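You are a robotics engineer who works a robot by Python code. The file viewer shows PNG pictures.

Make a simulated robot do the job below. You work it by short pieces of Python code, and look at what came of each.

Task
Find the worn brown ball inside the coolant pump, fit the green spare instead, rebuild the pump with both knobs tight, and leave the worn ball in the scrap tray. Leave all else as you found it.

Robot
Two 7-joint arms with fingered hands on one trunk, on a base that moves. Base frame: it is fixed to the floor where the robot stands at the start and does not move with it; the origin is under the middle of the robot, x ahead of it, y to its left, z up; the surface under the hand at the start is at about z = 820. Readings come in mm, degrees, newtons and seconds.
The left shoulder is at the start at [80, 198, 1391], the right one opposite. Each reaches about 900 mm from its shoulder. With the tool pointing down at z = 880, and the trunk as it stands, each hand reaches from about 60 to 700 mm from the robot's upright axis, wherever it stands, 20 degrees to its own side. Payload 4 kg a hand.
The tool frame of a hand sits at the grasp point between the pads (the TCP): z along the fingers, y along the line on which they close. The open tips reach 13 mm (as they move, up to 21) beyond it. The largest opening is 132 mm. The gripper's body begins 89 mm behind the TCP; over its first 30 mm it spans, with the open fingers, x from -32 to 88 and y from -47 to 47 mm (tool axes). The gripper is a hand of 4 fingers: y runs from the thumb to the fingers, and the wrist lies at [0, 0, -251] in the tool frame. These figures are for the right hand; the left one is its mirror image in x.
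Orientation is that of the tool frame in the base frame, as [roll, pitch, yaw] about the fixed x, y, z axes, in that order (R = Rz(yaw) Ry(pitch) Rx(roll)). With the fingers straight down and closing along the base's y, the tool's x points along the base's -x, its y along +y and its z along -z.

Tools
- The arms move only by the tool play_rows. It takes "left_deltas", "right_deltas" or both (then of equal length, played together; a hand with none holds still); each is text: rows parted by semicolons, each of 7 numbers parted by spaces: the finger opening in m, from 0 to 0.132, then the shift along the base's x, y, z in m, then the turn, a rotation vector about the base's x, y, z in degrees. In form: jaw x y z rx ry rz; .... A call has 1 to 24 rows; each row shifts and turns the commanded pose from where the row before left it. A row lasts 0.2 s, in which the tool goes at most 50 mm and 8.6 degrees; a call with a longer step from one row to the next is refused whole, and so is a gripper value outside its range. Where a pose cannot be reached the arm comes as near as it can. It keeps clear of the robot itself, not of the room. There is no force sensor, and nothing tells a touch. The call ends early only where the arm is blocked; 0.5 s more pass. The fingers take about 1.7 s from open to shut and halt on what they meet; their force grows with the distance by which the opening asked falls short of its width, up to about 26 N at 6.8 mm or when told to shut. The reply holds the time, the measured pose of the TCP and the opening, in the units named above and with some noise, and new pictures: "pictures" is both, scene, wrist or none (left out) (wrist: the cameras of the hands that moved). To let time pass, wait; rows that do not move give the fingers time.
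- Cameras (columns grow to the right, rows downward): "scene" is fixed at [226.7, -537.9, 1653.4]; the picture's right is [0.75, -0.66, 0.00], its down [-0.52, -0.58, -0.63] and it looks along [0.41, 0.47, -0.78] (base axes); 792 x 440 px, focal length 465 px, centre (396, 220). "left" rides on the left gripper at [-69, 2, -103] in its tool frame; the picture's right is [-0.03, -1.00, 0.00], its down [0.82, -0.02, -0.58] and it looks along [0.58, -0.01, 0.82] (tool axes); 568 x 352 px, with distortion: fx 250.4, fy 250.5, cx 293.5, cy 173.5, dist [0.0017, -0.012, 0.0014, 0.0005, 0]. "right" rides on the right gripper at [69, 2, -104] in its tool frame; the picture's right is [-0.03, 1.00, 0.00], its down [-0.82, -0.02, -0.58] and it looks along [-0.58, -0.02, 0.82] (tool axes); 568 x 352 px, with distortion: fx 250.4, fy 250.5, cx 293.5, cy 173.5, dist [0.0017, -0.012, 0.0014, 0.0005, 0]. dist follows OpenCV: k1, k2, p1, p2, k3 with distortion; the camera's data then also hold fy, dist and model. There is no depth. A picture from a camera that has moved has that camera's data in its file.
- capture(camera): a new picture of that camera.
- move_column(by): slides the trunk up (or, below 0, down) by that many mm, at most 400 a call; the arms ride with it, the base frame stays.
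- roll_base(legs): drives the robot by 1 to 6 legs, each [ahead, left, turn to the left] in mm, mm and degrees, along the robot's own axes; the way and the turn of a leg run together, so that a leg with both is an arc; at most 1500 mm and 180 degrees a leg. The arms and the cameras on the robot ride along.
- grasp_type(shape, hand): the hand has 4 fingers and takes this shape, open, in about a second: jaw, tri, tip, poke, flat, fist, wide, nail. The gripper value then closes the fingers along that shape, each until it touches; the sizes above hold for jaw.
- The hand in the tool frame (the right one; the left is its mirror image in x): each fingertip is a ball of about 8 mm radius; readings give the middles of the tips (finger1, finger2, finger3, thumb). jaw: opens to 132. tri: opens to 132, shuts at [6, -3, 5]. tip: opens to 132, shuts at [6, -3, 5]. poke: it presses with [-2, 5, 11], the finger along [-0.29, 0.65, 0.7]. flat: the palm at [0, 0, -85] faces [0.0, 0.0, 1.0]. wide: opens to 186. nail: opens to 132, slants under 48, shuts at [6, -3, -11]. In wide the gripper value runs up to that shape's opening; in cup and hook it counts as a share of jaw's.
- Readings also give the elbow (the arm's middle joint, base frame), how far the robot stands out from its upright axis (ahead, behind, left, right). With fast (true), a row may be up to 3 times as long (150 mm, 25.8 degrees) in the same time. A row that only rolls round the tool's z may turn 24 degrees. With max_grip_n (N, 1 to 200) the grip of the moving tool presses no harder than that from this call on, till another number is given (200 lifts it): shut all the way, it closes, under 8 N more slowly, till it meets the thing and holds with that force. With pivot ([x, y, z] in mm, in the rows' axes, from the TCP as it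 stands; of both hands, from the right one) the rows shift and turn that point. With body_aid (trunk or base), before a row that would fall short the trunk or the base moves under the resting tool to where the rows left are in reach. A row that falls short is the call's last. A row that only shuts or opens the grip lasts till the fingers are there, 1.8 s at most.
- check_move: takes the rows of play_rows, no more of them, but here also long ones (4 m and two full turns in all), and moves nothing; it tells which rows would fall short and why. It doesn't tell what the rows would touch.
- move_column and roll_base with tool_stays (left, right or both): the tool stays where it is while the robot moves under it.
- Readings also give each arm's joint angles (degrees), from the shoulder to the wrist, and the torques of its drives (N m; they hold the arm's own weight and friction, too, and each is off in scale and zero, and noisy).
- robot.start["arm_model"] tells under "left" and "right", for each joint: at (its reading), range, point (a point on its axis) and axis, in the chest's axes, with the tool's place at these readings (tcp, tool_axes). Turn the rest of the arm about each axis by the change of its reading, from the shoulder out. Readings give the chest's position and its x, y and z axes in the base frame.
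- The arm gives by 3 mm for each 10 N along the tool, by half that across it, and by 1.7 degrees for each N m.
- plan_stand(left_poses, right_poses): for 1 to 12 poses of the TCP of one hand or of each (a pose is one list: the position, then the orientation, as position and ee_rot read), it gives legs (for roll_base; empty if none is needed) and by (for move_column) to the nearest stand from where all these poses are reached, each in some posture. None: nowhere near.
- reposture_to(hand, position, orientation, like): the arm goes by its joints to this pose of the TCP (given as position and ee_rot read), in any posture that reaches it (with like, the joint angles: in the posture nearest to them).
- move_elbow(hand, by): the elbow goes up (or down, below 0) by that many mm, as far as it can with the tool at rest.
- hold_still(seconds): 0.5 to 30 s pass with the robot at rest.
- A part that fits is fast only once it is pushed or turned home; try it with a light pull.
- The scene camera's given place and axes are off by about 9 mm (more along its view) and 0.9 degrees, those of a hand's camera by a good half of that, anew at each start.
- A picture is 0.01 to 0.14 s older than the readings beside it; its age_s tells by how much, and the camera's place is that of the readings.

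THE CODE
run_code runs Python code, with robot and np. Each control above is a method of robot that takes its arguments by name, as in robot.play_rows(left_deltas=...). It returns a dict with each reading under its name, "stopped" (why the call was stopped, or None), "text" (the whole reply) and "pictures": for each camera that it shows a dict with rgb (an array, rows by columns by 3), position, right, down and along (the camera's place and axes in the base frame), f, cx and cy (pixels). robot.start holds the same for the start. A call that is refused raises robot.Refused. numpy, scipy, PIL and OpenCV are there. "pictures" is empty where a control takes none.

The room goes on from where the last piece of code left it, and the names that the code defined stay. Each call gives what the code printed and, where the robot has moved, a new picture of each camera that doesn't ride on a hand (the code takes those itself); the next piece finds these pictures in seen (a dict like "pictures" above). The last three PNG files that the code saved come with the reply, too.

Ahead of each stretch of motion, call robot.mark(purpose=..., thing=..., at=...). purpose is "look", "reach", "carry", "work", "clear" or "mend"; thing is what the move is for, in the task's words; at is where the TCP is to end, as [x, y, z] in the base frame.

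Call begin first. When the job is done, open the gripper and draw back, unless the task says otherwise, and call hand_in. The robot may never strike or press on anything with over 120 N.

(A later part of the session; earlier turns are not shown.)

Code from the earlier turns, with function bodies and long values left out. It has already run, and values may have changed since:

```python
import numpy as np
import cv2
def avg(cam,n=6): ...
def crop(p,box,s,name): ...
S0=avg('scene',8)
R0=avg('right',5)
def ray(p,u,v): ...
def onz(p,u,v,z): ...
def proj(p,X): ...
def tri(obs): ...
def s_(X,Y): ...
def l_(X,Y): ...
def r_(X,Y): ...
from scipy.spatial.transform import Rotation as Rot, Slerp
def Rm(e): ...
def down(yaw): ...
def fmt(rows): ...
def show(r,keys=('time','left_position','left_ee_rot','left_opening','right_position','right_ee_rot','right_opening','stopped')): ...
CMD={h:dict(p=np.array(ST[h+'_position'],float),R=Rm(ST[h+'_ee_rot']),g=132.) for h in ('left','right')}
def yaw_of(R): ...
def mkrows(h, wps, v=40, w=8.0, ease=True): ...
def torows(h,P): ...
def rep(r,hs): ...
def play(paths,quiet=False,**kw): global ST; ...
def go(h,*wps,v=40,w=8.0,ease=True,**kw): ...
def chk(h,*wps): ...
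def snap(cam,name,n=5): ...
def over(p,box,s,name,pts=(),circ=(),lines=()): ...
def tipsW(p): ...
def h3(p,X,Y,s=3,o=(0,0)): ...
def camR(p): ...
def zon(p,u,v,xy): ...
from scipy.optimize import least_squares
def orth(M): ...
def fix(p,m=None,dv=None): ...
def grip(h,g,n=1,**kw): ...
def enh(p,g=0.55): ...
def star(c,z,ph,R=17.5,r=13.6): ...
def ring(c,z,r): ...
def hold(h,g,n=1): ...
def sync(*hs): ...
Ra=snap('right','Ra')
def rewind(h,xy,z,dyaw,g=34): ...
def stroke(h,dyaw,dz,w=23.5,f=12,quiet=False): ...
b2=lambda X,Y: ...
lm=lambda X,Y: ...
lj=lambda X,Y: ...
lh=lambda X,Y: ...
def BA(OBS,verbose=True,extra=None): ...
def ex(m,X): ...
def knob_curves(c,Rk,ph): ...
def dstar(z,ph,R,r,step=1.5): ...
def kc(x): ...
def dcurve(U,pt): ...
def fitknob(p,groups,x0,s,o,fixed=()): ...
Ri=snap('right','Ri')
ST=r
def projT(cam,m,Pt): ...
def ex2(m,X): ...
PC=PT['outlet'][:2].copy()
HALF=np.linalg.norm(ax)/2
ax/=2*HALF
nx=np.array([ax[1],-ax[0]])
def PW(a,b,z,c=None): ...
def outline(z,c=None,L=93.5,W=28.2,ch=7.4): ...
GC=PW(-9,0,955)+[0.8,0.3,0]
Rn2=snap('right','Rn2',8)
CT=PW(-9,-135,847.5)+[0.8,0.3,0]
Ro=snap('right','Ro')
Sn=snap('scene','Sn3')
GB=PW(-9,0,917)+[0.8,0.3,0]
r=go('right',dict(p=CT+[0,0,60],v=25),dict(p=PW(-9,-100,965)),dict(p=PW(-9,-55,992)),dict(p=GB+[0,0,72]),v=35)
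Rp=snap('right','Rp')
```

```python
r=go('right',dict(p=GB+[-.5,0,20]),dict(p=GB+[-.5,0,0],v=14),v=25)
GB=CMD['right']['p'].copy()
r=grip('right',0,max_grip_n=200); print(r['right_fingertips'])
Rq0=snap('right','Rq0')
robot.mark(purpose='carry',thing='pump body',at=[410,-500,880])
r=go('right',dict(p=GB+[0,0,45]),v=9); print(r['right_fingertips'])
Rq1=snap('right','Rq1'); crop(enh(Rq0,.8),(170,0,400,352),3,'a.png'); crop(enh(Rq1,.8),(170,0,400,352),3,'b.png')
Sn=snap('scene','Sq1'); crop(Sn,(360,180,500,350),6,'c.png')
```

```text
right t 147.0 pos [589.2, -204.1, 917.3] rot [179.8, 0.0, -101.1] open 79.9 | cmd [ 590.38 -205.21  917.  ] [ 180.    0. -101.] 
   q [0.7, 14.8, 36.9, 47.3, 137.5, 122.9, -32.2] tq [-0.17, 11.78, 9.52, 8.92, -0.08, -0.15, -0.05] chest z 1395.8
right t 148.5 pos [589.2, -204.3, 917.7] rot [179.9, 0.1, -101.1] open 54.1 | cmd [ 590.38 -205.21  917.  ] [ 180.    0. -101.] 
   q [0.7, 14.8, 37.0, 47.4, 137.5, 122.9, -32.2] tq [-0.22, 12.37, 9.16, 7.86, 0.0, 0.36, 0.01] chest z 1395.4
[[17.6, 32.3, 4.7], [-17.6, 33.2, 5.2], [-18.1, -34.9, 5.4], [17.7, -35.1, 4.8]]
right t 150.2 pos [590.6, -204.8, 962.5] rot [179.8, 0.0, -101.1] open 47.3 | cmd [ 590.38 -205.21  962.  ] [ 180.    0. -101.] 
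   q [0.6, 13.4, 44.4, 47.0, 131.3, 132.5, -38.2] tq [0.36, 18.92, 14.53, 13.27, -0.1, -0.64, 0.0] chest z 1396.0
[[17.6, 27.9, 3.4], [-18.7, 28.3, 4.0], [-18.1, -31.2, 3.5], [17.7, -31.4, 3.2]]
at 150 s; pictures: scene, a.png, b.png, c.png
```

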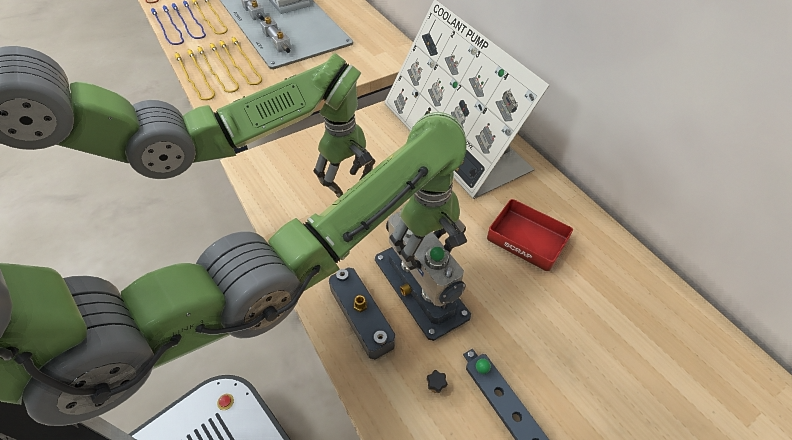

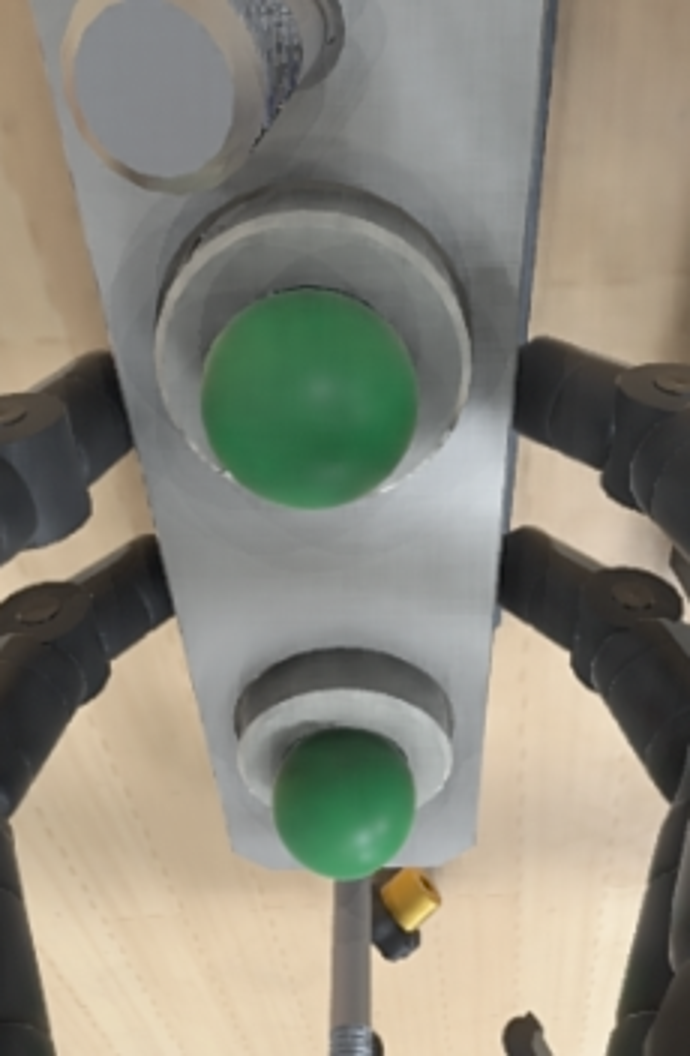

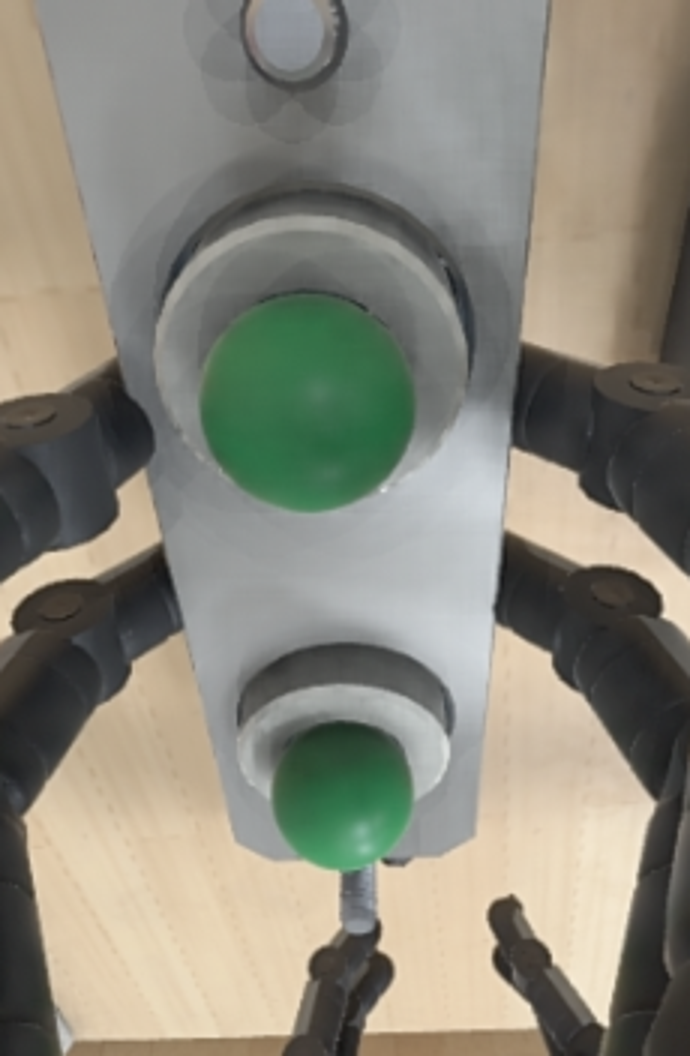

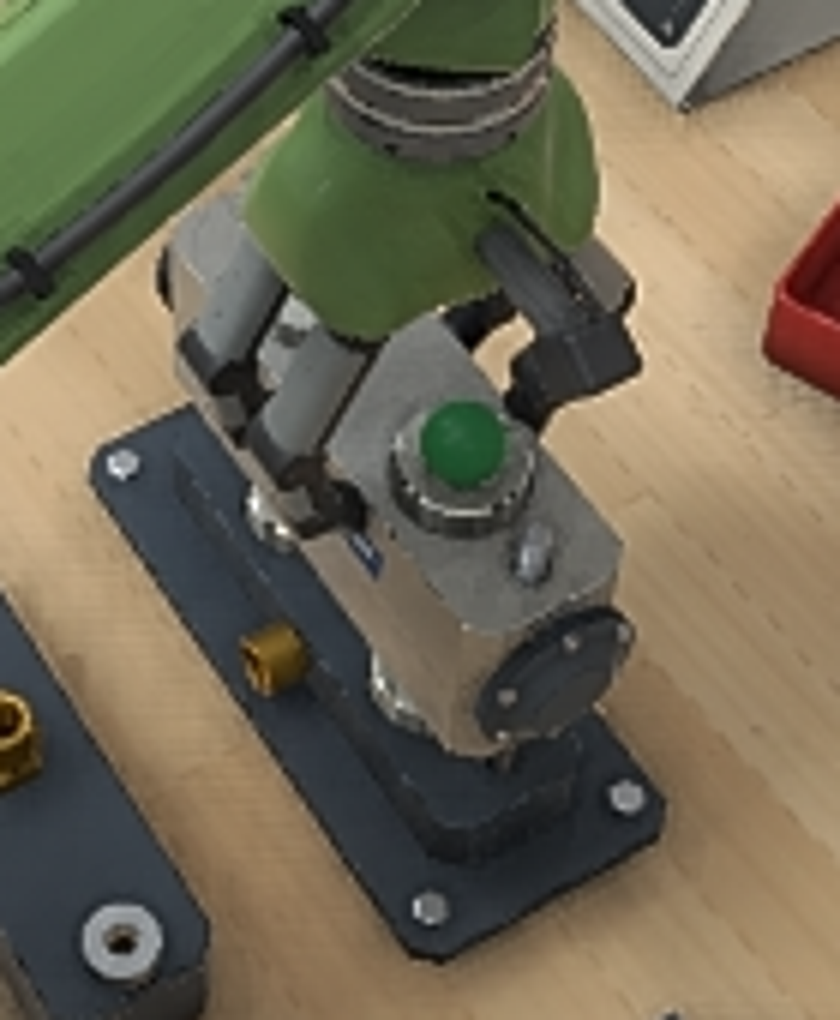

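```python
r=go('right',dict(p=GB+[0,0,146]),v=16); print(r['right_fingertips'])
Rq2=snap('right','Rq2',8); crop(enh(Rq2,.8),(170,0,400,352),3,'a.png'); crop(enh(Rq2,.6),(230,0,310,60),12,'b.png')
Sn=snap('scene','Sq2'); crop(Sn,(360,160,500,350),6,'c.png')
```

```text
right t 152.6 pos [591.6, -203.2, 1063.1] rot [179.9, -0.1, -101.1] open 47.0 | cmd [ 590.38 -205.21 1063.  ] [ 180.    0. -101.] 
   q [0.4, 13.2, 62.7, 38.1, 117.4, 150.8, -51.8] tq [-0.63, 17.28, 13.88, 12.18, -0.09, 0.05, -0.05] chest z 1396.3
[[17.6, 27.9, 3.4], [-18.7, 28.3, 4.0], [-18.1, -31.2, 3.5], [17.7, -31.4, 3.2]]
at 153 s; pictures: scene, a.png, b.png, c.png
```

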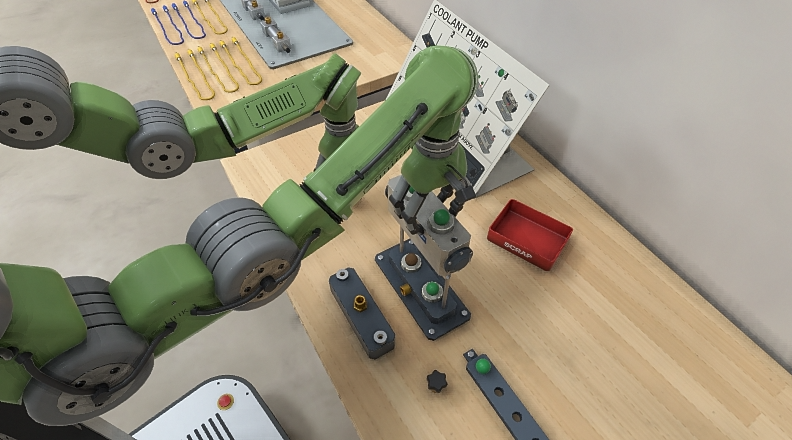

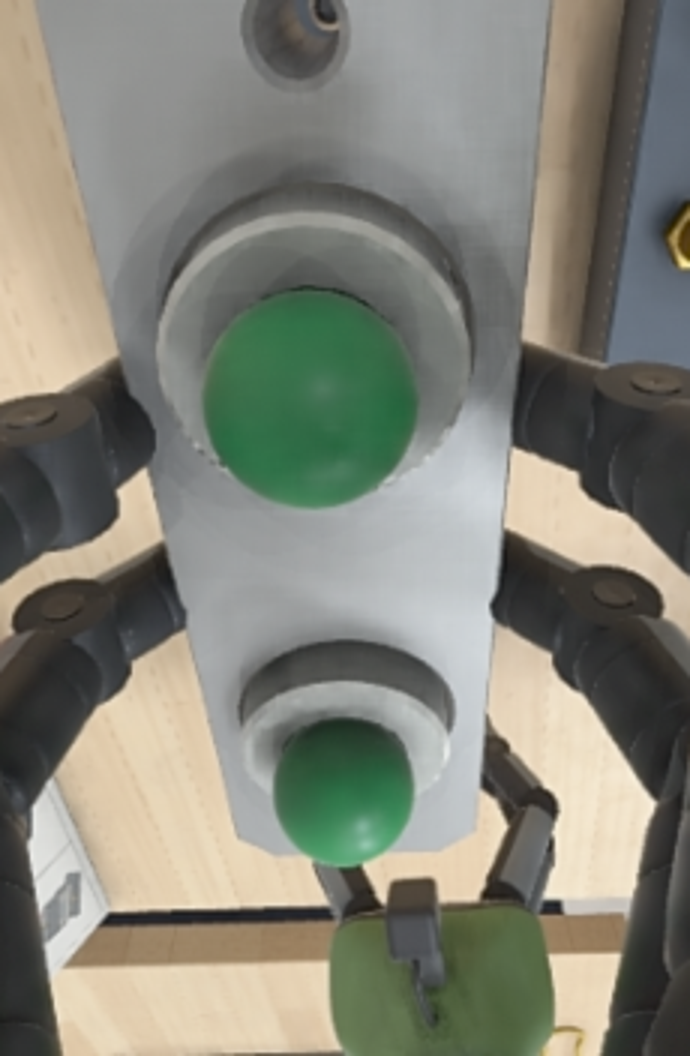

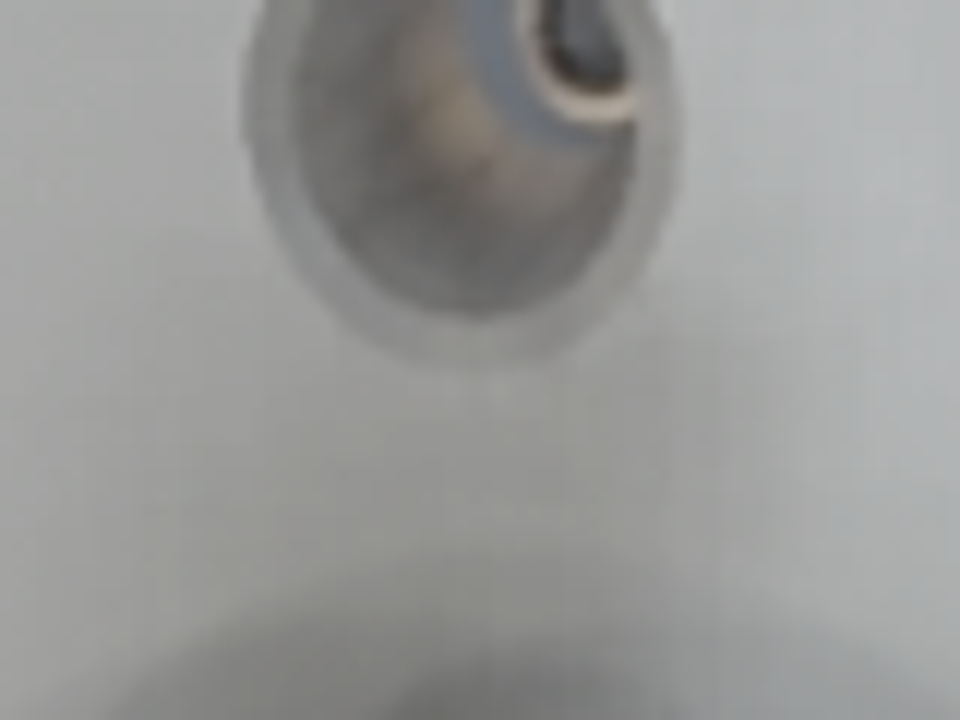

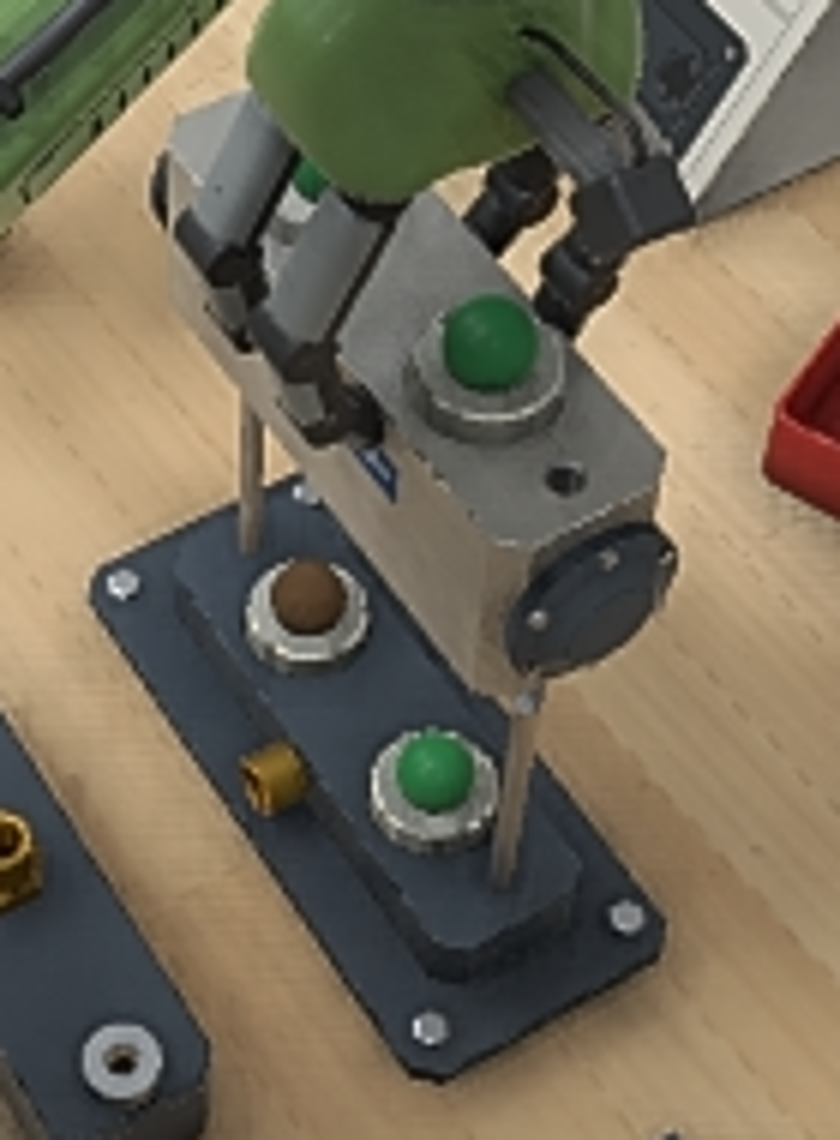

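```python
BT=PW(-334,-122,880.5)
chk('right',dict(p=PW(-15,-65,1068)),dict(p=PW(-200,-115,1010)),dict(p=BT+[0,0,50]),dict(p=BT))
r=go('right',dict(p=PW(-9,-3,1069),v=8),dict(p=PW(-20,-65,1068),v=20),dict(p=PW(-200,-115,1010),v=32),dict(p=PW(-320,-122,950),v=30),dict(p=BT+[0,0,40],v=24),dict(p=BT+[0,0,10],v=16),dict(p=BT,v=5)); print(r['right_fingertips'])
Rq3=snap('right','Rq3'); crop(enh(Rq3,.8),(0,0,568,352),3,'a.png')
```

```text
every row is in reach
right fingertips at the last pose, as now bent (base frame): [[377.0, -513.0, 877.0], [384.0, -478.0, 877.0], [442.0, -489.0, 877.0], [435.0, -525.0, 877.0]]
right t 157.1 pos [408.6, -501.3, 884.9] rot [180.0, 0.3, -101.1] open 47.0 | cmd [ 408.31 -501.26  880.5 ] [ 180.    0. -101.] 
   q [43.1, -5.7, 56.4, 43.4, 141.9, 115.5, -70.4] tq [0.04, 10.14, 9.28, 8.29, -0.16, -0.2, -0.05] chest z 1397.2
[[17.6, 27.9, 3.4], [-18.7, 28.3, 4.0], [-18.1, -31.2, 3.5], [17.7, -31.4, 3.2]]
at 157 s; pictures: scene, a.png
```

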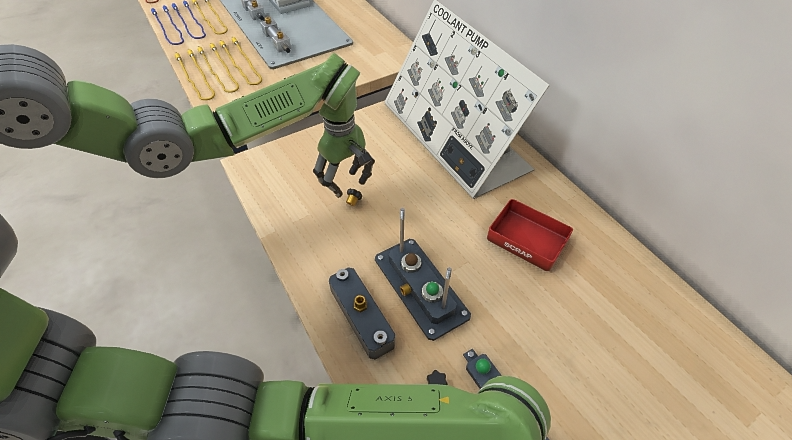

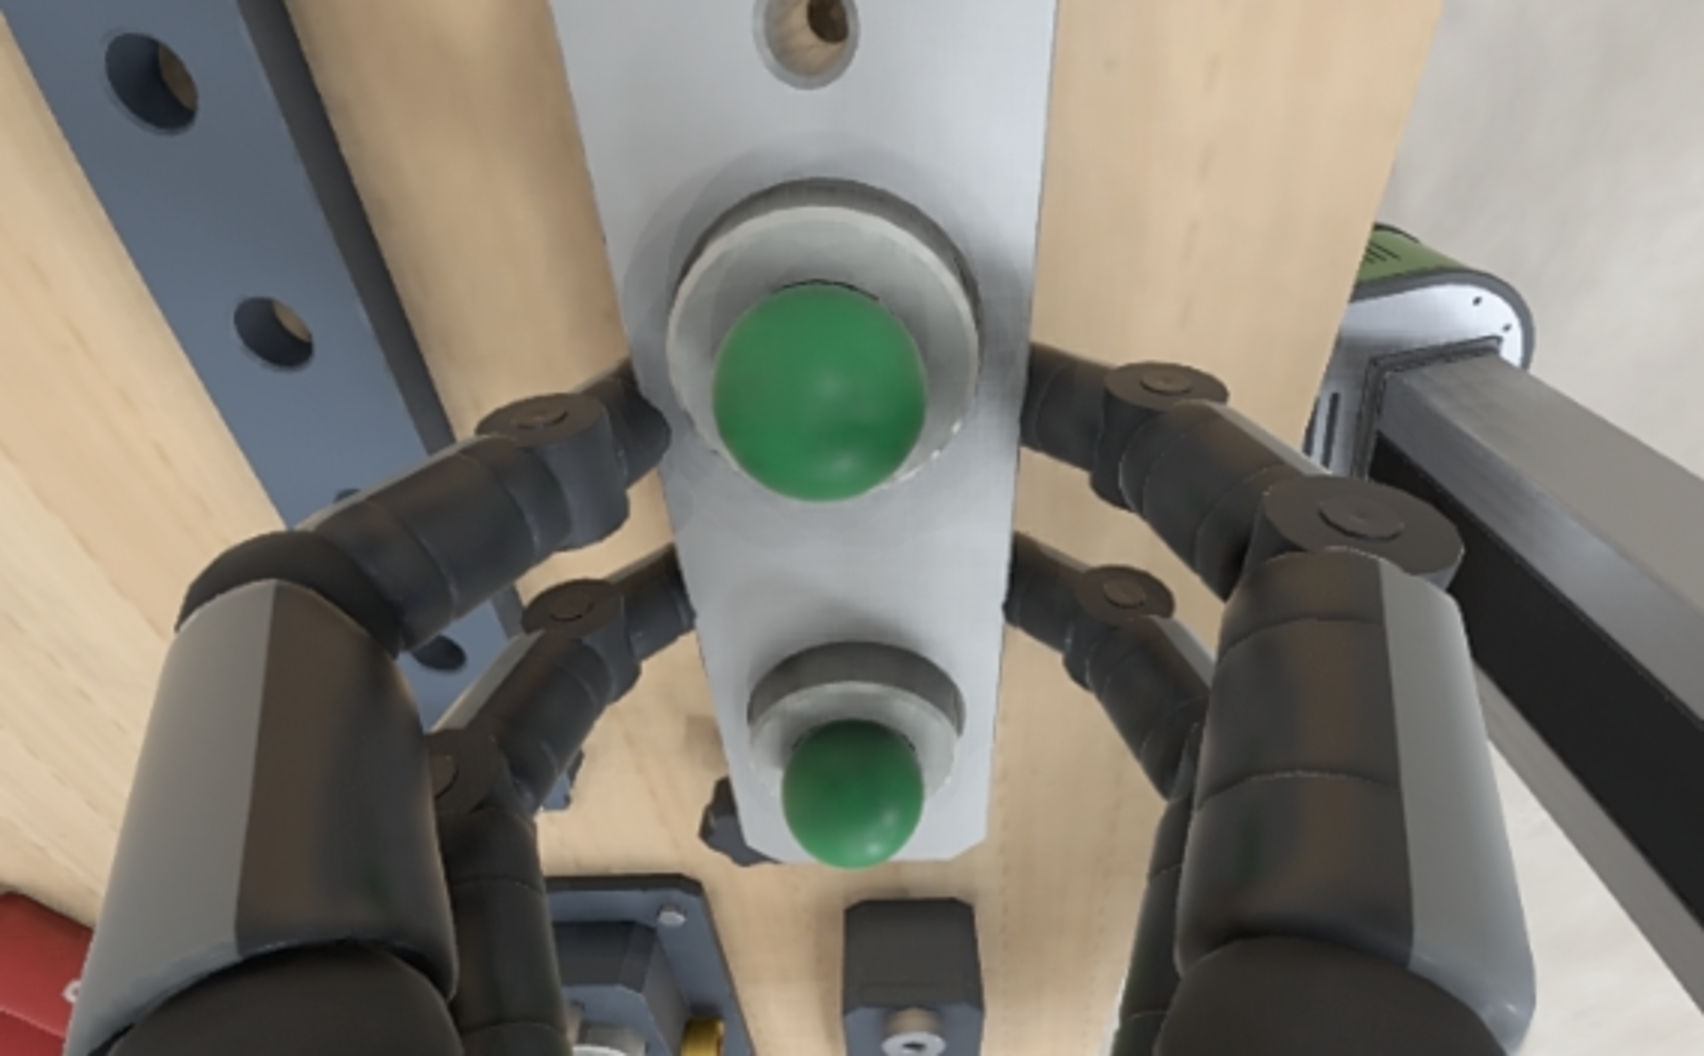

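```python
robot.mark(purpose='clear',thing='pump body',at=[408,-501,950])
r=grip('right',80); Rbod=snap('right','Rbod')
def sphere(p,pts):
    q=fix(p); D=np.array([ray(q,u,v)[1] for u,v in pts]); a=np.linalg.lstsq(D,np.ones(len(D)),rcond=None)[0]; c=1/np.linalg.norm(a)
    return q['position'],a*c,np.sqrt(1-c*c)
def ballpts(p,u,v,col='green',rad=60):
    im=p['rgb'].astype(float); 
    sc=(im[...,1]-(im[...,0]+im[...,2])/2)/(im.sum(2)/3+15) if col=='green' else (im[...,0]-im[...,2])/(im.sum(2)/3+15)
    sc=cv2.resize(sc,None,fx=4,fy=4,interpolation=cv2.INTER_CUBIC); u4,v4=int((u+.5)*4),int((v+.5)*4)
    th=np.median(sc[v4-8:v4+8,u4-8:u4+8])*.45
    n,lab=cv2.connectedComponents((sc>th).astype(np.uint8)); mk=(lab==lab[v4,u4]).astype(np.uint8)
    c=max(cv2.findContours(mk,cv2.RETR_EXTERNAL,cv2.CHAIN_APPROX_NONE)[0],key=len)[:,0]
    return (c[::3]+.5)/4-.5
def tri2(rs):
    A=sum(np.eye(3)-np.outer(d,d) for o,d,s in rs); b=sum((np.eye(3)-np.outer(d,d))@o for o,d,s in rs); X=np.linalg.solve(A,b)
    return X,[np.linalg.norm(X-o)*s for o,d,s in rs]
for nm,a,b in [('upper R',(852/3,246/3),(170+310/3,400/3)),('upper L',(868/3,556/3),(170+345/3,803/3))]:
    X,rr=tri2([sphere(Rp,ballpts(Rp,*a)),sphere(Rq0,ballpts(Rq0,*b))]); print(nm,X,(X[:2]-PC)@ax,(X[:2]-PC)@nx,rr)
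X,rr=tri2([sphere(Ra,ballpts(Ra,1014/3,338/3)),sphere(R0,ballpts(R0,207,226)),sphere(Ri,ballpts(Ri,180+1058/5,70+215/5)[ballpts(Ri,180+1058/5,70+215/5)[:,0]<500])]); print('spare',X,rr)
q=fix(Rq0); print('seat',[onz(q,170+X/3-.5,Y/3-.5,z) for z in (933,936) for X,Y in [(157,350),(470,355),(315,210)]])
Sx=snap('scene','Sx'); crop(Sx,(370,200,480,345),8,'c.png')
```

```text
right t 158.6 pos [407.2, -501.8, 882.1] rot [180.0, 0.2, -101.2] open 79.4 | cmd [ 408.31 -501.26  880.5 ] [ 180.    0. -101.] 
   q [43.0, -5.7, 55.9, 43.5, 142.1, 114.8, -69.9] tq [-0.43, 10.19, 9.42, 8.3, -0.16, 0.01, -0.04] chest z 1397.0
upper R [ 585.48 -236.17  945.18] -39.976333825926105 1.334369402377697 [np.float64(12.222230115367768), np.float64(12.12672686778261)]
upper L [ 599.31 -161.49  945.74] 35.972219772343415 0.6607078312525452 [np.float64(11.980128162157847), np.float64(11.424073665478078)]
spare [ 553.59 -396.6   846.87] [np.float64(12.834748248541137), np.float64(12.309610771504818), np.float64(12.499107236073362)]
seat [array([ 604.33, -241.62,  933.  ]), array([ 565.78, -232.3 ,  933.  ]), array([ 580.57, -253.52,  933.  ]), array([ 603.23, -242.63,  936.  ]), array([ 565.95, -233.62,  936.  ]), array([ 580.25, -254.14,  936.  ])]
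at 159 s; pictures: scene, c.png
```

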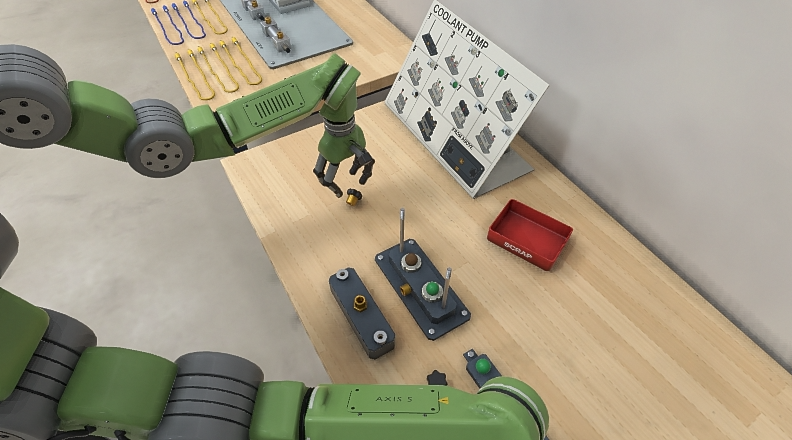

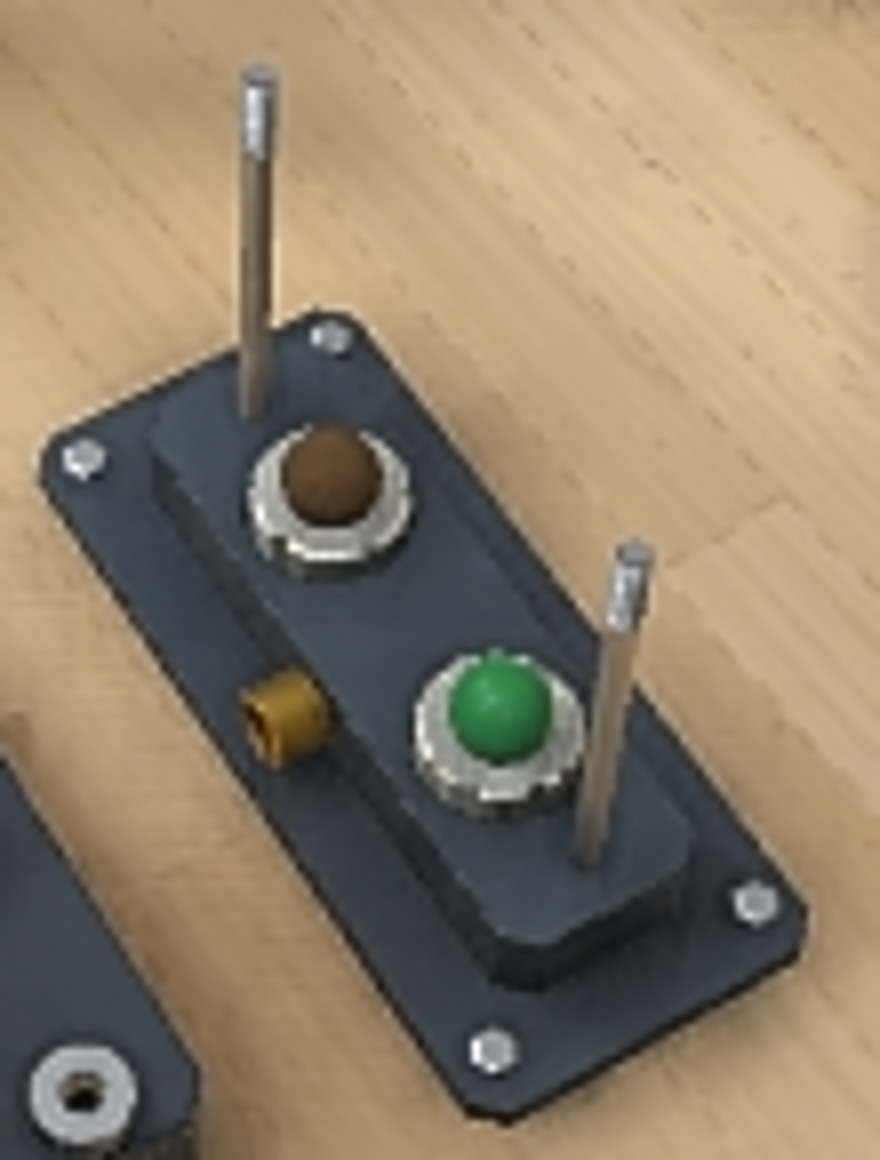

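```python
AM=robot.start['arm_model']
def FK(h,q,cz):
    a=AM[h]; Rt=np.eye(3); t=np.zeros(3); pts=[]
    for i in range(7):
        p=np.array(a['point'][i]); pts.append(Rt@p+t)
        Ri=Rot.from_rotvec(np.array(a['axis'][i])*(q[i]-a['at'][i]),degrees=True).as_matrix()
        t=t+Rt@(p-Ri@p); Rt=Rt@Ri
    c=np.array([5,-2,cz]); C=np.array([[1,0,.0024],[0,1,-.0009],[-.0024,.0009,1]])
    return C@(Rt@np.array(a['tcp'])+t)+c,Rot.from_matrix(C@Rt@np.array(a['tool_axes']).T),np.array(pts)@C.T+c
def IK(h,p,R,cz,q0):
    lo,hi=np.array(AM[h]['range']).T; q0=np.clip(q0,lo+.5,hi-.5)
    def f(q):
        a,b,_=FK(h,q,cz); return np.concatenate([a-p,(b*R.inv()).as_rotvec(degrees=True)*4,(q-q0)*.01])
    s=least_squares(f,q0,bounds=(lo,hi)); return s.x,np.linalg.norm(s.fun[:6]),FK(h,s.x,cz)[2]
print(FK('right',ST['right_joint angles'],ST['chest position'][2])[0],ST['right_position'])
# tray corners (rim) from right camera + scene
for k,o in {'t1':[h3(Rn2,408,322),(S0,977/2,458/2)],'t2':[h3(Rn2,183,462),(S0,1025/2,400/2)],'t1b':[h3(Rn2,355,358),(S0,977/2,458/2)]}.items(): print(k,*tri([(fix(p),u,v) for p,u,v in o]))
TR=[onz(fix(S0),u/2,v/2,853) for u,v in [(1025,400),(1146,456),(1104,522),(977,458)]]; print(np.array(TR))
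qR=np.array([0,13,45,46,130,135,-60.])
for cz in (1290,1260,1230):
  for tilt in (30,40,50):
    for yw in (-81,-10):
        R=Rot.from_rotvec([0,-tilt,0],degrees=True)*down(yw); p=np.array([826,-245,842])-R.apply([-18,0,5])
        q,e,pts=IK('right',p,R,cz,qR); print(cz,tilt,yw,q.round(),round(e,1),'J4',pts[3].round(),'J6',pts[5].round())
  print('left',IK('left',CMD['left']['p'],CMD['left']['R'],cz,np.array(ST['left_joint angles']))[:2])
```

```text
[ 405.6  -499.53  882.59] [407.2, -501.8, 882.1]
t1 [ 751.74 -217.66  889.94] [9.0, 9.0]
t2 [ 897.96 -177.22  848.86] [1.5, 1.5]
t1b [ 776.18 -208.03  873.64] [1.7, 1.7]
[[ 893.42 -180.59  853.  ]
 [ 929.31 -320.15  853.  ]
 [ 824.2  -342.78  853.  ]
 [ 788.73 -200.54  853.  ]]
1290 30 -81 [  5.  66. -12.  27. 164.  58. -28.] 17.2 J4 [ 390. -224. 1151.] J6 [ 685. -248. 1068.]
1290 30 -10 [  3.  68. -12.  24. 164.  56. -97.] 21.8 J4 [ 396. -217. 1163.] J6 [ 690. -234. 1074.]
1290 40 -81 [  4.  55. -12.  44. 164.  55. -26.] 16.3 J4 [ 360. -220. 1096.] J6 [ 662. -243. 1044.]
1290 40 -10 [  3.  58. -12.  39. 164.  53. -95.] 14.7 J4 [ 371. -214. 1112.] J6 [ 672. -231. 1053.]
1290 50 -81 [  4.  47. -12.  53. 164.  45. -20.] 22.8 J4 [ 329. -214. 1058.] J6 [ 633. -234. 1013.]
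1290 50 -10 [  3.  49. -12.  52. 164.  46. -90.] 19.2 J4 [ 338. -210. 1067.] J6 [ 642. -224. 1024.]
left (array([-13.37,  40.56,   4.5 ,  68.09, 118.92, 149.11, 129.29]), np.float64(0.0034503205848261565))
1260 30 -81 [  5.  67. -12.  30. 164.  64. -32.] 8.8 J4 [ 393. -227. 1128.] J6 [ 693. -255. 1067.]
1260 30 -10 [   4.   70.  -12.   25.  164.   61. -100.] 13.4 J4 [ 400. -219. 1145.] J6 [ 699. -239. 1073.]
1260 40 -81 [  5.  54. -12.  51. 164.  63. -30.] 10.8 J4 [ 357. -223. 1063.] J6 [ 663. -250. 1043.]
1260 40 -10 [   4.   58.  -12.   46.  164.   61. -100.] 9.1 J4 [ 368. -217. 1078.] J6 [ 673. -237. 1052.]
1260 50 -81 [  4.  46. -12.  60. 164.  53. -24.] 19.4 J4 [ 327. -216. 1025.] J6 [ 633. -238. 1014.]
1260 50 -10 [  3.  48. -12.  59. 164.  53. -95.] 15.8 J4 [ 335. -212. 1034.] J6 [ 642. -228. 1025.]
left (array([-13.37,  35.38,  20.7 ,  59.04, 114.66, 154.14, 125.03]), np.float64(0.004715738907592335))
1230 30 -81 [  6.  68. -12.  32. 164.  70. -35.] 1.2 J4 [ 396. -231. 1106.] J6 [ 699. -262. 1066.]
1230 30 -10 [   4.   73.  -12.   26.  164.   65. -102.] 6.1 J4 [ 405. -222. 1129.] J6 [ 706. -244. 1073.]
1230 40 -81 [  6.  55. -12.  56. 164.  69. -34.] 5.2 J4 [ 358. -226. 1034.] J6 [ 663. -257. 1042.]
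1230 40 -10 [   4.   58.  -12.   51.  164.   67. -103.] 3.5 J4 [ 368. -220. 1049.] J6 [ 674. -244. 1051.]
1230 50 -81 [  5.  46. -12.  66. 164.  60. -28.] 15.5 J4 [ 327. -219.  996.] J6 [ 633. -244. 1014.]
1230 50 -10 [  4.  48. -12.  64. 164.  60. -98.] 11.9 J4 [ 336. -214. 1005.] J6 [ 642. -234. 1024.]
left (array([-13.37,  31.94,  35.45,  48.33, 113.16, 155.86, 123.52]), np.float64(0.005220777620863118))
at 159 s; pictures: none, as the robot has not moved
```

```python
TR=np.array([onz(fix(S0),u/2,v/2,850) for u,v in [(1025,400),(1146,456),(1104,522),(977,458)]]); print(TR)
print([onz(fix(Rn2),X/3-.5,Y/3-.5,z) for X,Y,z in [(355,358,850),(183,462,850),(408,322,821),(232,414,823)]])
PIN=np.array([-18,0,4.5])
def tiltR(tilt,yw,hd=None):
    hd=yw if hd is None else hd; a=np.radians(hd); return Rot.from_rotvec(tilt*np.array([np.sin(a),-np.cos(a),0]),degrees=True)*down(yw)
for cz in (1240,1215):
  q=np.array([0,13,55,42,124,143,-65.])
  BB=PW(38,0,875.4)
  for b,R in [(BB+[0,0,140],down(-81)),(BB,down(-81)),(BB+[0,0,35],down(-81)),(PW(38,100,915),tiltR(5,-70,14)),(np.array([770,-215,905]),tiltR(22,-20,14)),(np.array([828,-245,880]),tiltR(32,14)),(np.array([830,-245,838]),tiltR(32,14))]:
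    q,e,pts=IK('right',b-R.apply(PIN),R,cz,q); print(cz,b.round(),q.round(),round(e,1),'J4',pts[3].round(),'J6',pts[5].round())
  print('left',IK('left',CMD['left']['p'],CMD['left']['R'],cz,np.array(ST['left_joint angles']))[:2], ST['left_joint angles'])
```

```text
[[ 895.93 -179.26  850.  ]
 [ 931.95 -319.35  850.  ]
 [ 826.45 -342.07  850.  ]
 [ 790.84 -199.29  850.  ]]
[array([ 797.03, -201.23,  850.  ]), array([ 898.  , -176.14,  850.  ]), array([ 788.6 , -203.31,  821.  ]), array([ 888.98, -183.42,  823.  ])]
1240 [ 599. -159. 1015.] [ -2.  27.  77.  12. 111. 158. -76.] 0.0 J4 [ 313. -189. 1167.] J6 [ 602. -177. 1271.]
1240 [ 599. -159.  875.] [ -2.  16.  60.  31. 128. 137. -58.] 0.0 J4 [ 300. -189. 1075.] J6 [ 602. -177. 1131.]
1240 [ 599. -159.  910.] [ -2.  18.  66.  27. 124. 142. -62.] 0.0 J4 [ 303. -189. 1096.] J6 [ 602. -177. 1166.]
1240 [ 697. -178.  915.] [  0.  47.  35.  21. 140. 121. -62.] 0.0 J4 [ 376. -200. 1138.] J6 [ 682. -201. 1170.]
1240 [ 770 -215  905] [   4.   53.   23.   23.  159.   93. -103.] 0.0 J4 [ 387. -221. 1135.] J6 [ 693. -245. 1148.]
1240 [ 828 -245  880] [   5.   67.  -12.   42.  164.   79. -131.] 20.5 J4 [ 394. -226. 1109.] J6 [ 700. -253. 1112.]
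1240 [ 830 -245  838] [   4.   65.  -12.   38.  164.   71. -127.] 31.0 J4 [ 390. -220. 1099.] J6 [ 695. -242. 1073.]
left (array([-13.37,  32.78,  31.  ,  51.8 , 113.52, 155.45, 123.88]), np.float64(0.005096705046192705)) [-13.3, 43.2, -9.9, 64.7, 138.4, 121.5, 148.5]
1215 [ 599. -159. 1015.] [ -2.  32.  79.   6. 110. 160. -77.] 0.0 J4 [ 314. -189. 1165.] J6 [ 602. -177. 1271.]
1215 [ 599. -159.  875.] [ -2.  17.  65.  27. 126. 140. -61.] 0.0 J4 [ 302. -189. 1066.] J6 [ 602. -177. 1131.]
1215 [ 599. -159.  910.] [ -2.  19.  70.  22. 122. 145. -64.] 0.0 J4 [ 305. -189. 1089.] J6 [ 602. -177. 1166.]
1215 [ 697. -178.  915.] [  0.  48.  37.  19. 138. 124. -63.] 0.0 J4 [ 377. -200. 1127.] J6 [ 682. -201. 1170.]
1215 [ 770 -215  905] [   4.   54.   27.   21.  158.   97. -104.] 0.0 J4 [ 388. -222. 1122.] J6 [ 693. -245. 1148.]
1215 [ 828 -245  880] [   6.   69.  -12.   43.  164.   82. -133.] 15.3 J4 [ 397. -229. 1093.] J6 [ 703. -258. 1111.]
1215 [ 830 -245  838] [   5.   67.  -12.   40.  164.   75. -129.] 25.2 J4 [ 393. -223. 1081.] J6 [ 699. -248. 1071.]
left (array([-13.37,  31.2 ,  41.37,  43.3 , 112.75, 156.32, 123.11]), np.float64(0.005361513719768792)) [-13.3, 43.2, -9.9, 64.7, 138.4, 121.5, 148.5]
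at 159 s; pictures: none, as the robot has not moved
```

```python
BB=PW(38,0,875.4); RB=down(-82)
def tcp_for(b,R): return np.array(b)-R.apply(PIN)
robot.mark(purpose='reach',thing='worn brown ball',at=tcp_for(BB,RB).tolist())
t=tcp_for(BB,RB)
r=go('right',dict(p=BT+[0,0,62],v=25),dict(p=[450,-420,1010],R=down(-96),g=66),dict(p=[530,-290,1035],R=down(-90),g=54),dict(p=[t[0],t[1],1022],R=RB,g=48),dict(p=[t[0],t[1],975],g=48,v=22),v=40)
Rr=snap('right','Rr')
over(enh(fix(Rr),.8),(130,0,440,300),4,'a.png',circ=[(BB,12.3),(PW(-38,0,875.4),12.3)],lines=[[PW(HALF,0,857),PW(HALF,0,991.3)],[PW(-HALF,0,857),PW(-HALF,0,991.3)]])
```

```text
right t 162.7 pos [602.9, -177.6, 976.4] rot [-179.9, 0.1, -82.2] open 47.0 | cmd [ 601.56 -177.2   975.  ] [180.   0. -82.] 
   q [-2.3, 15.2, 50.1, 38.8, 132.6, 130.6, -52.9] tq [-0.09, 13.11, 9.44, 7.85, -0.03, -0.1, -0.02] chest z 1390.0
at 163 s; pictures: scene, a.png
```

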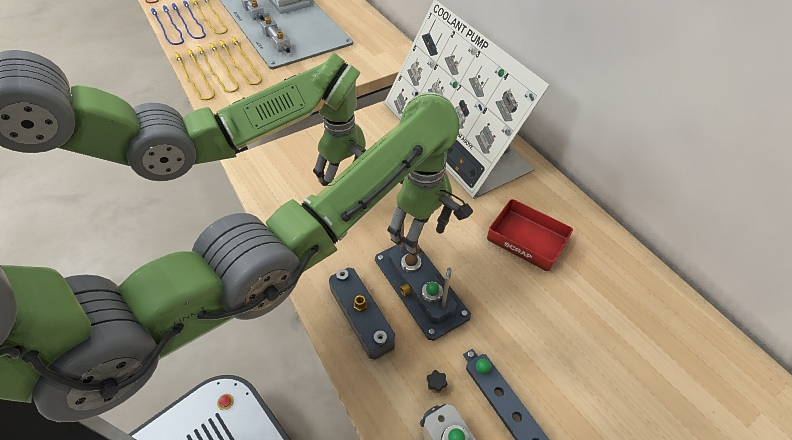

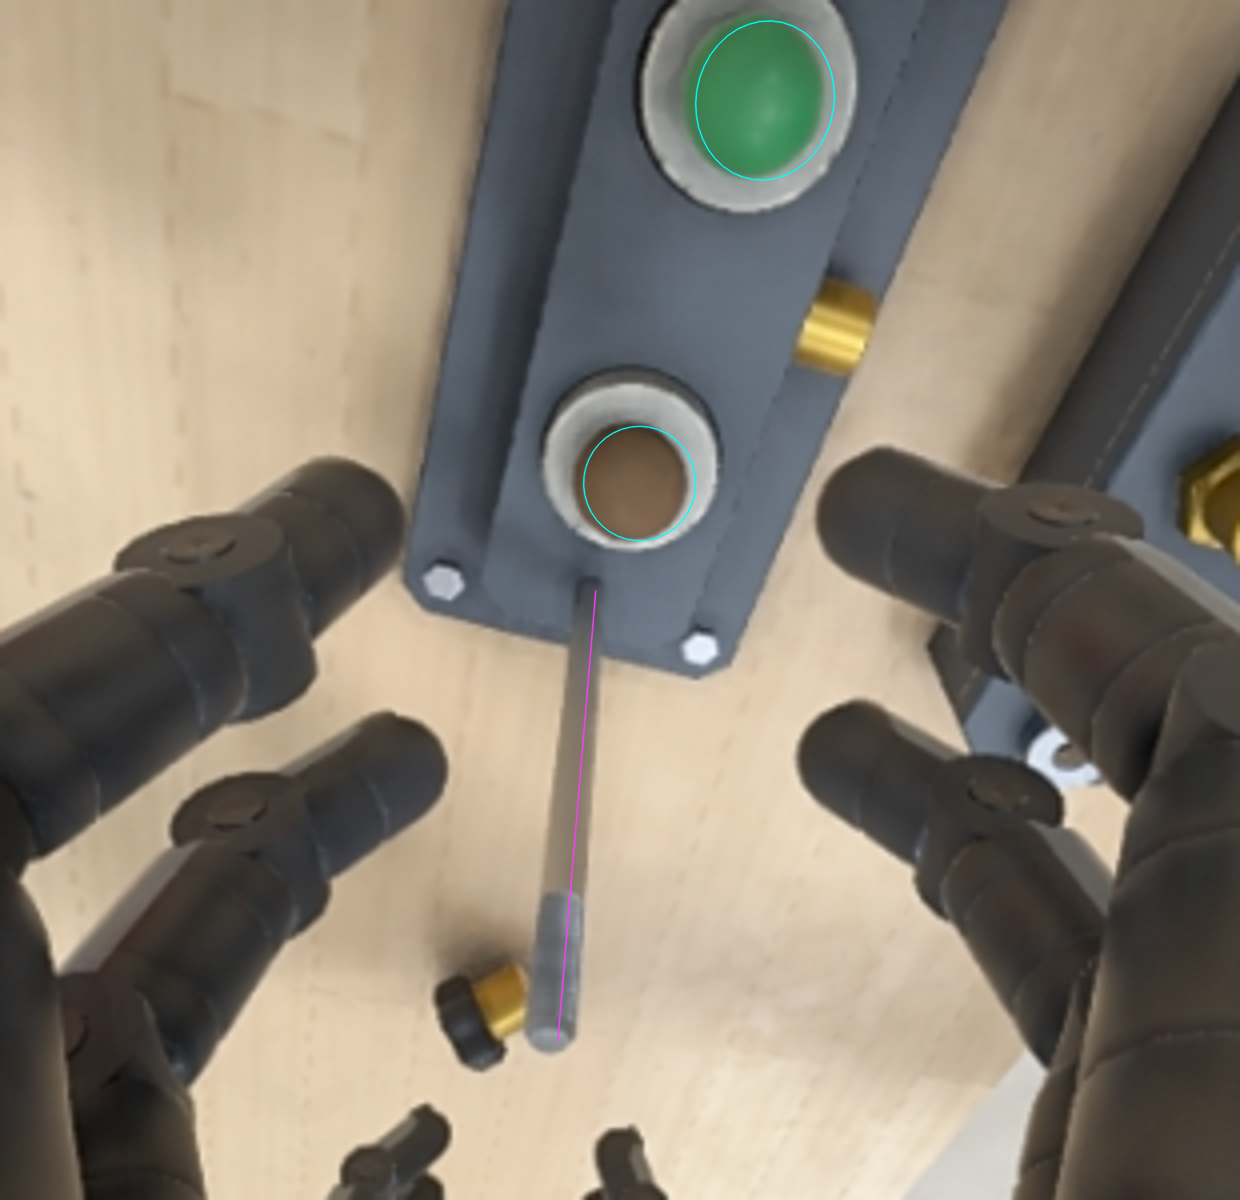

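```python
r=go('right',dict(p=t+[0.4,0,20],v=25),dict(p=t+[0.4,0,0],g=42,v=10))
Rs=snap('right','Rs')
def ballT(p,u,v,col,rad=12.3):
    o,d,s=sphere(p,ballpts(p,u,v,col)); X=o+d*rad/s; return X,p['tR'].inv().apply(X-p['tp'])
over(enh(fix(Rs),.8),(190,100,380,260),6,'a.png',circ=[(Rs['tp']+Rs['tR'].apply(PIN),12.3)]+[(x,8) for x in tipsW(Rs)])
Sx=snap('scene','Sx2'); crop(Sx,(370,170,500,330),7,'c.png')
```

```text
right t 164.4 pos [602.1, -175.9, 881.4] rot [-179.9, 0.1, -82.2] open 40.4 | cmd [ 601.96 -177.2   879.9 ] [180.   0. -82.] 
   q [-2.5, 19.1, 33.7, 39.2, 143.5, 112.1, -41.9] tq [0.14, 12.67, 9.7, 8.45, -0.1, -0.09, 0.03] chest z 1390.0
at 164 s; pictures: scene, a.png, c.png
```

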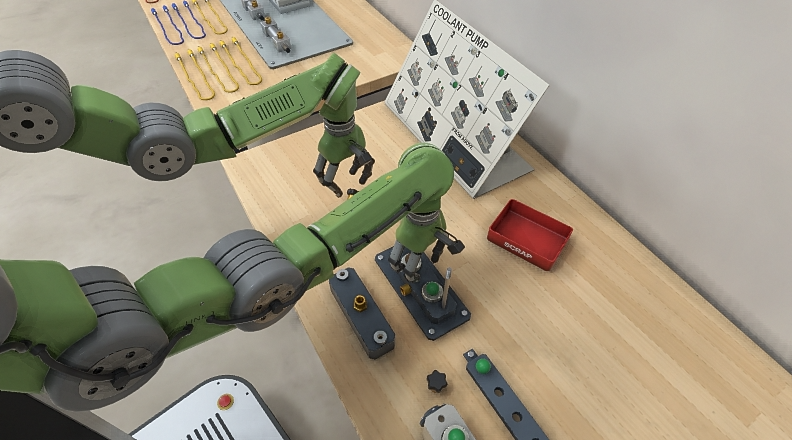

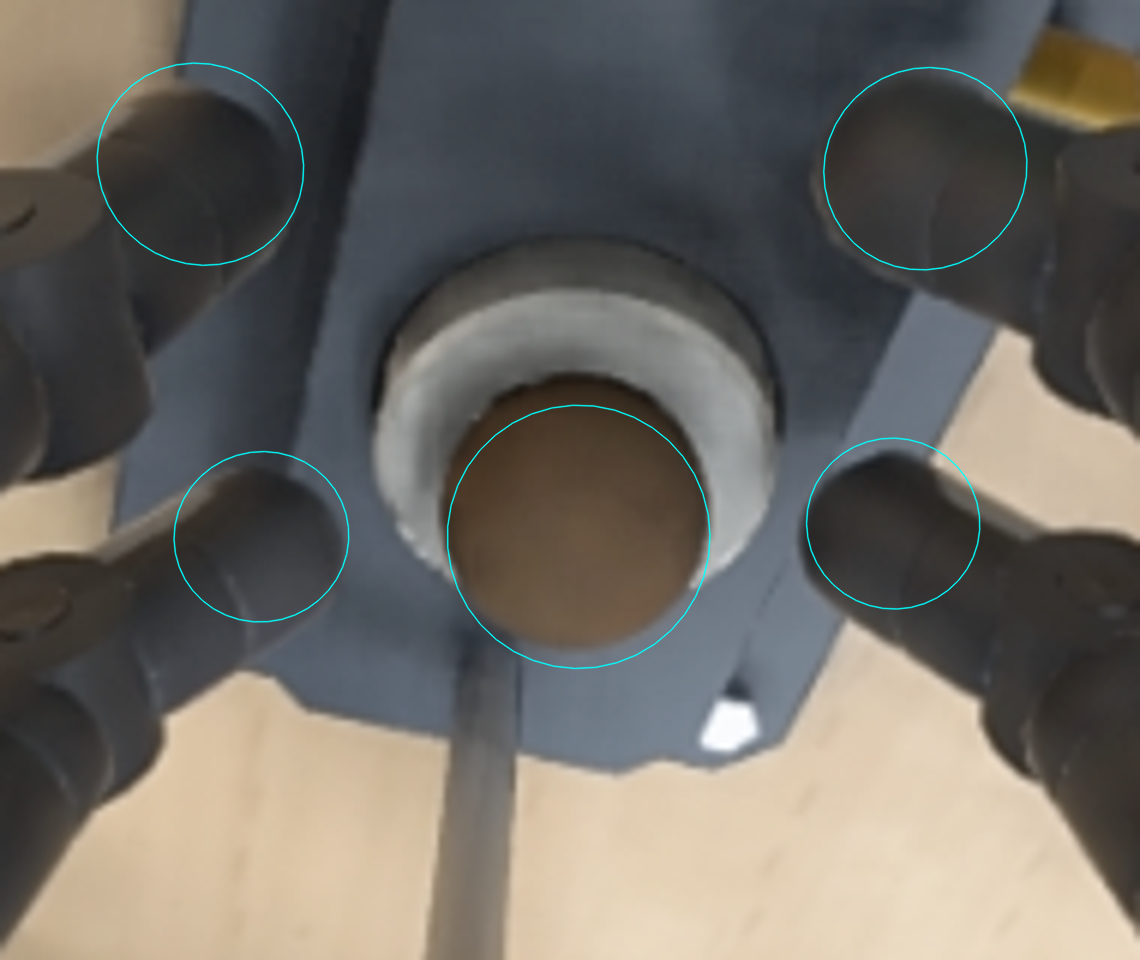

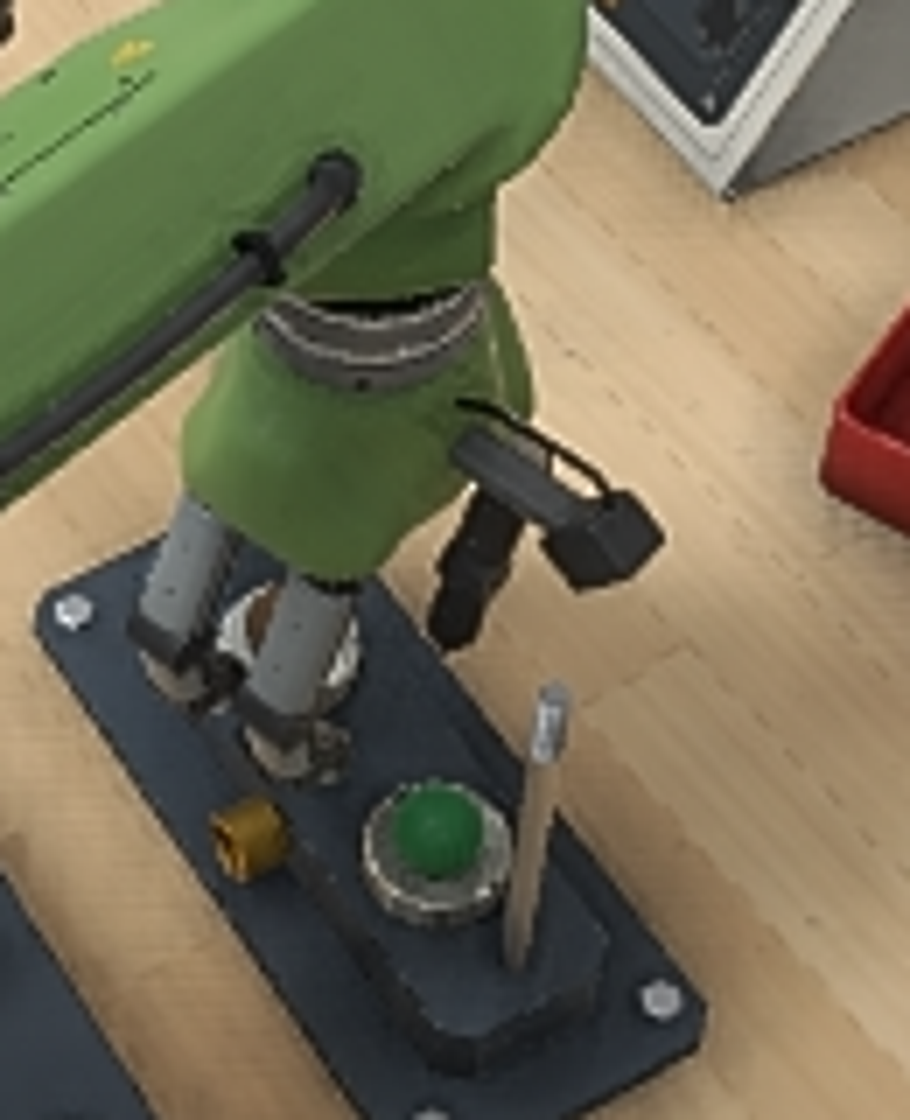

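```python
t=CMD['right']['p']+[0.3,-1.4,-1.3]
r=play({'right':[(t,RB,42.),(t,RB,0.)]},max_grip_n=5); print(r['right_fingertips'])
Rs1=snap('right','Rs1')
over(enh(fix(Rs1),.8),(190,100,380,260),5,'a.png',circ=[(Rs1['tp']+Rs1['tR'].apply(PIN),12.3)]+[(x,8) for x in tipsW(Rs1)])
```

```text
right t 166.7 pos [603.4, -178.3, 879.6] rot [-179.9, 0.1, -82.2] open 2.6 | cmd [ 602.26 -178.6   878.6 ] [180.   0. -82.] 
   q [-2.3, 19.1, 33.6, 39.2, 143.6, 111.8, -42.0] tq [-0.23, 12.73, 9.53, 8.5, -0.15, -0.02, -0.04] chest z 1390.0
[[18.1, 8.5, 5.1], [-17.5, 18.0, 4.8], [-18.2, -19.5, 5.0], [17.7, -5.2, 4.4]]
at 167 s; pictures: scene, a.png
```

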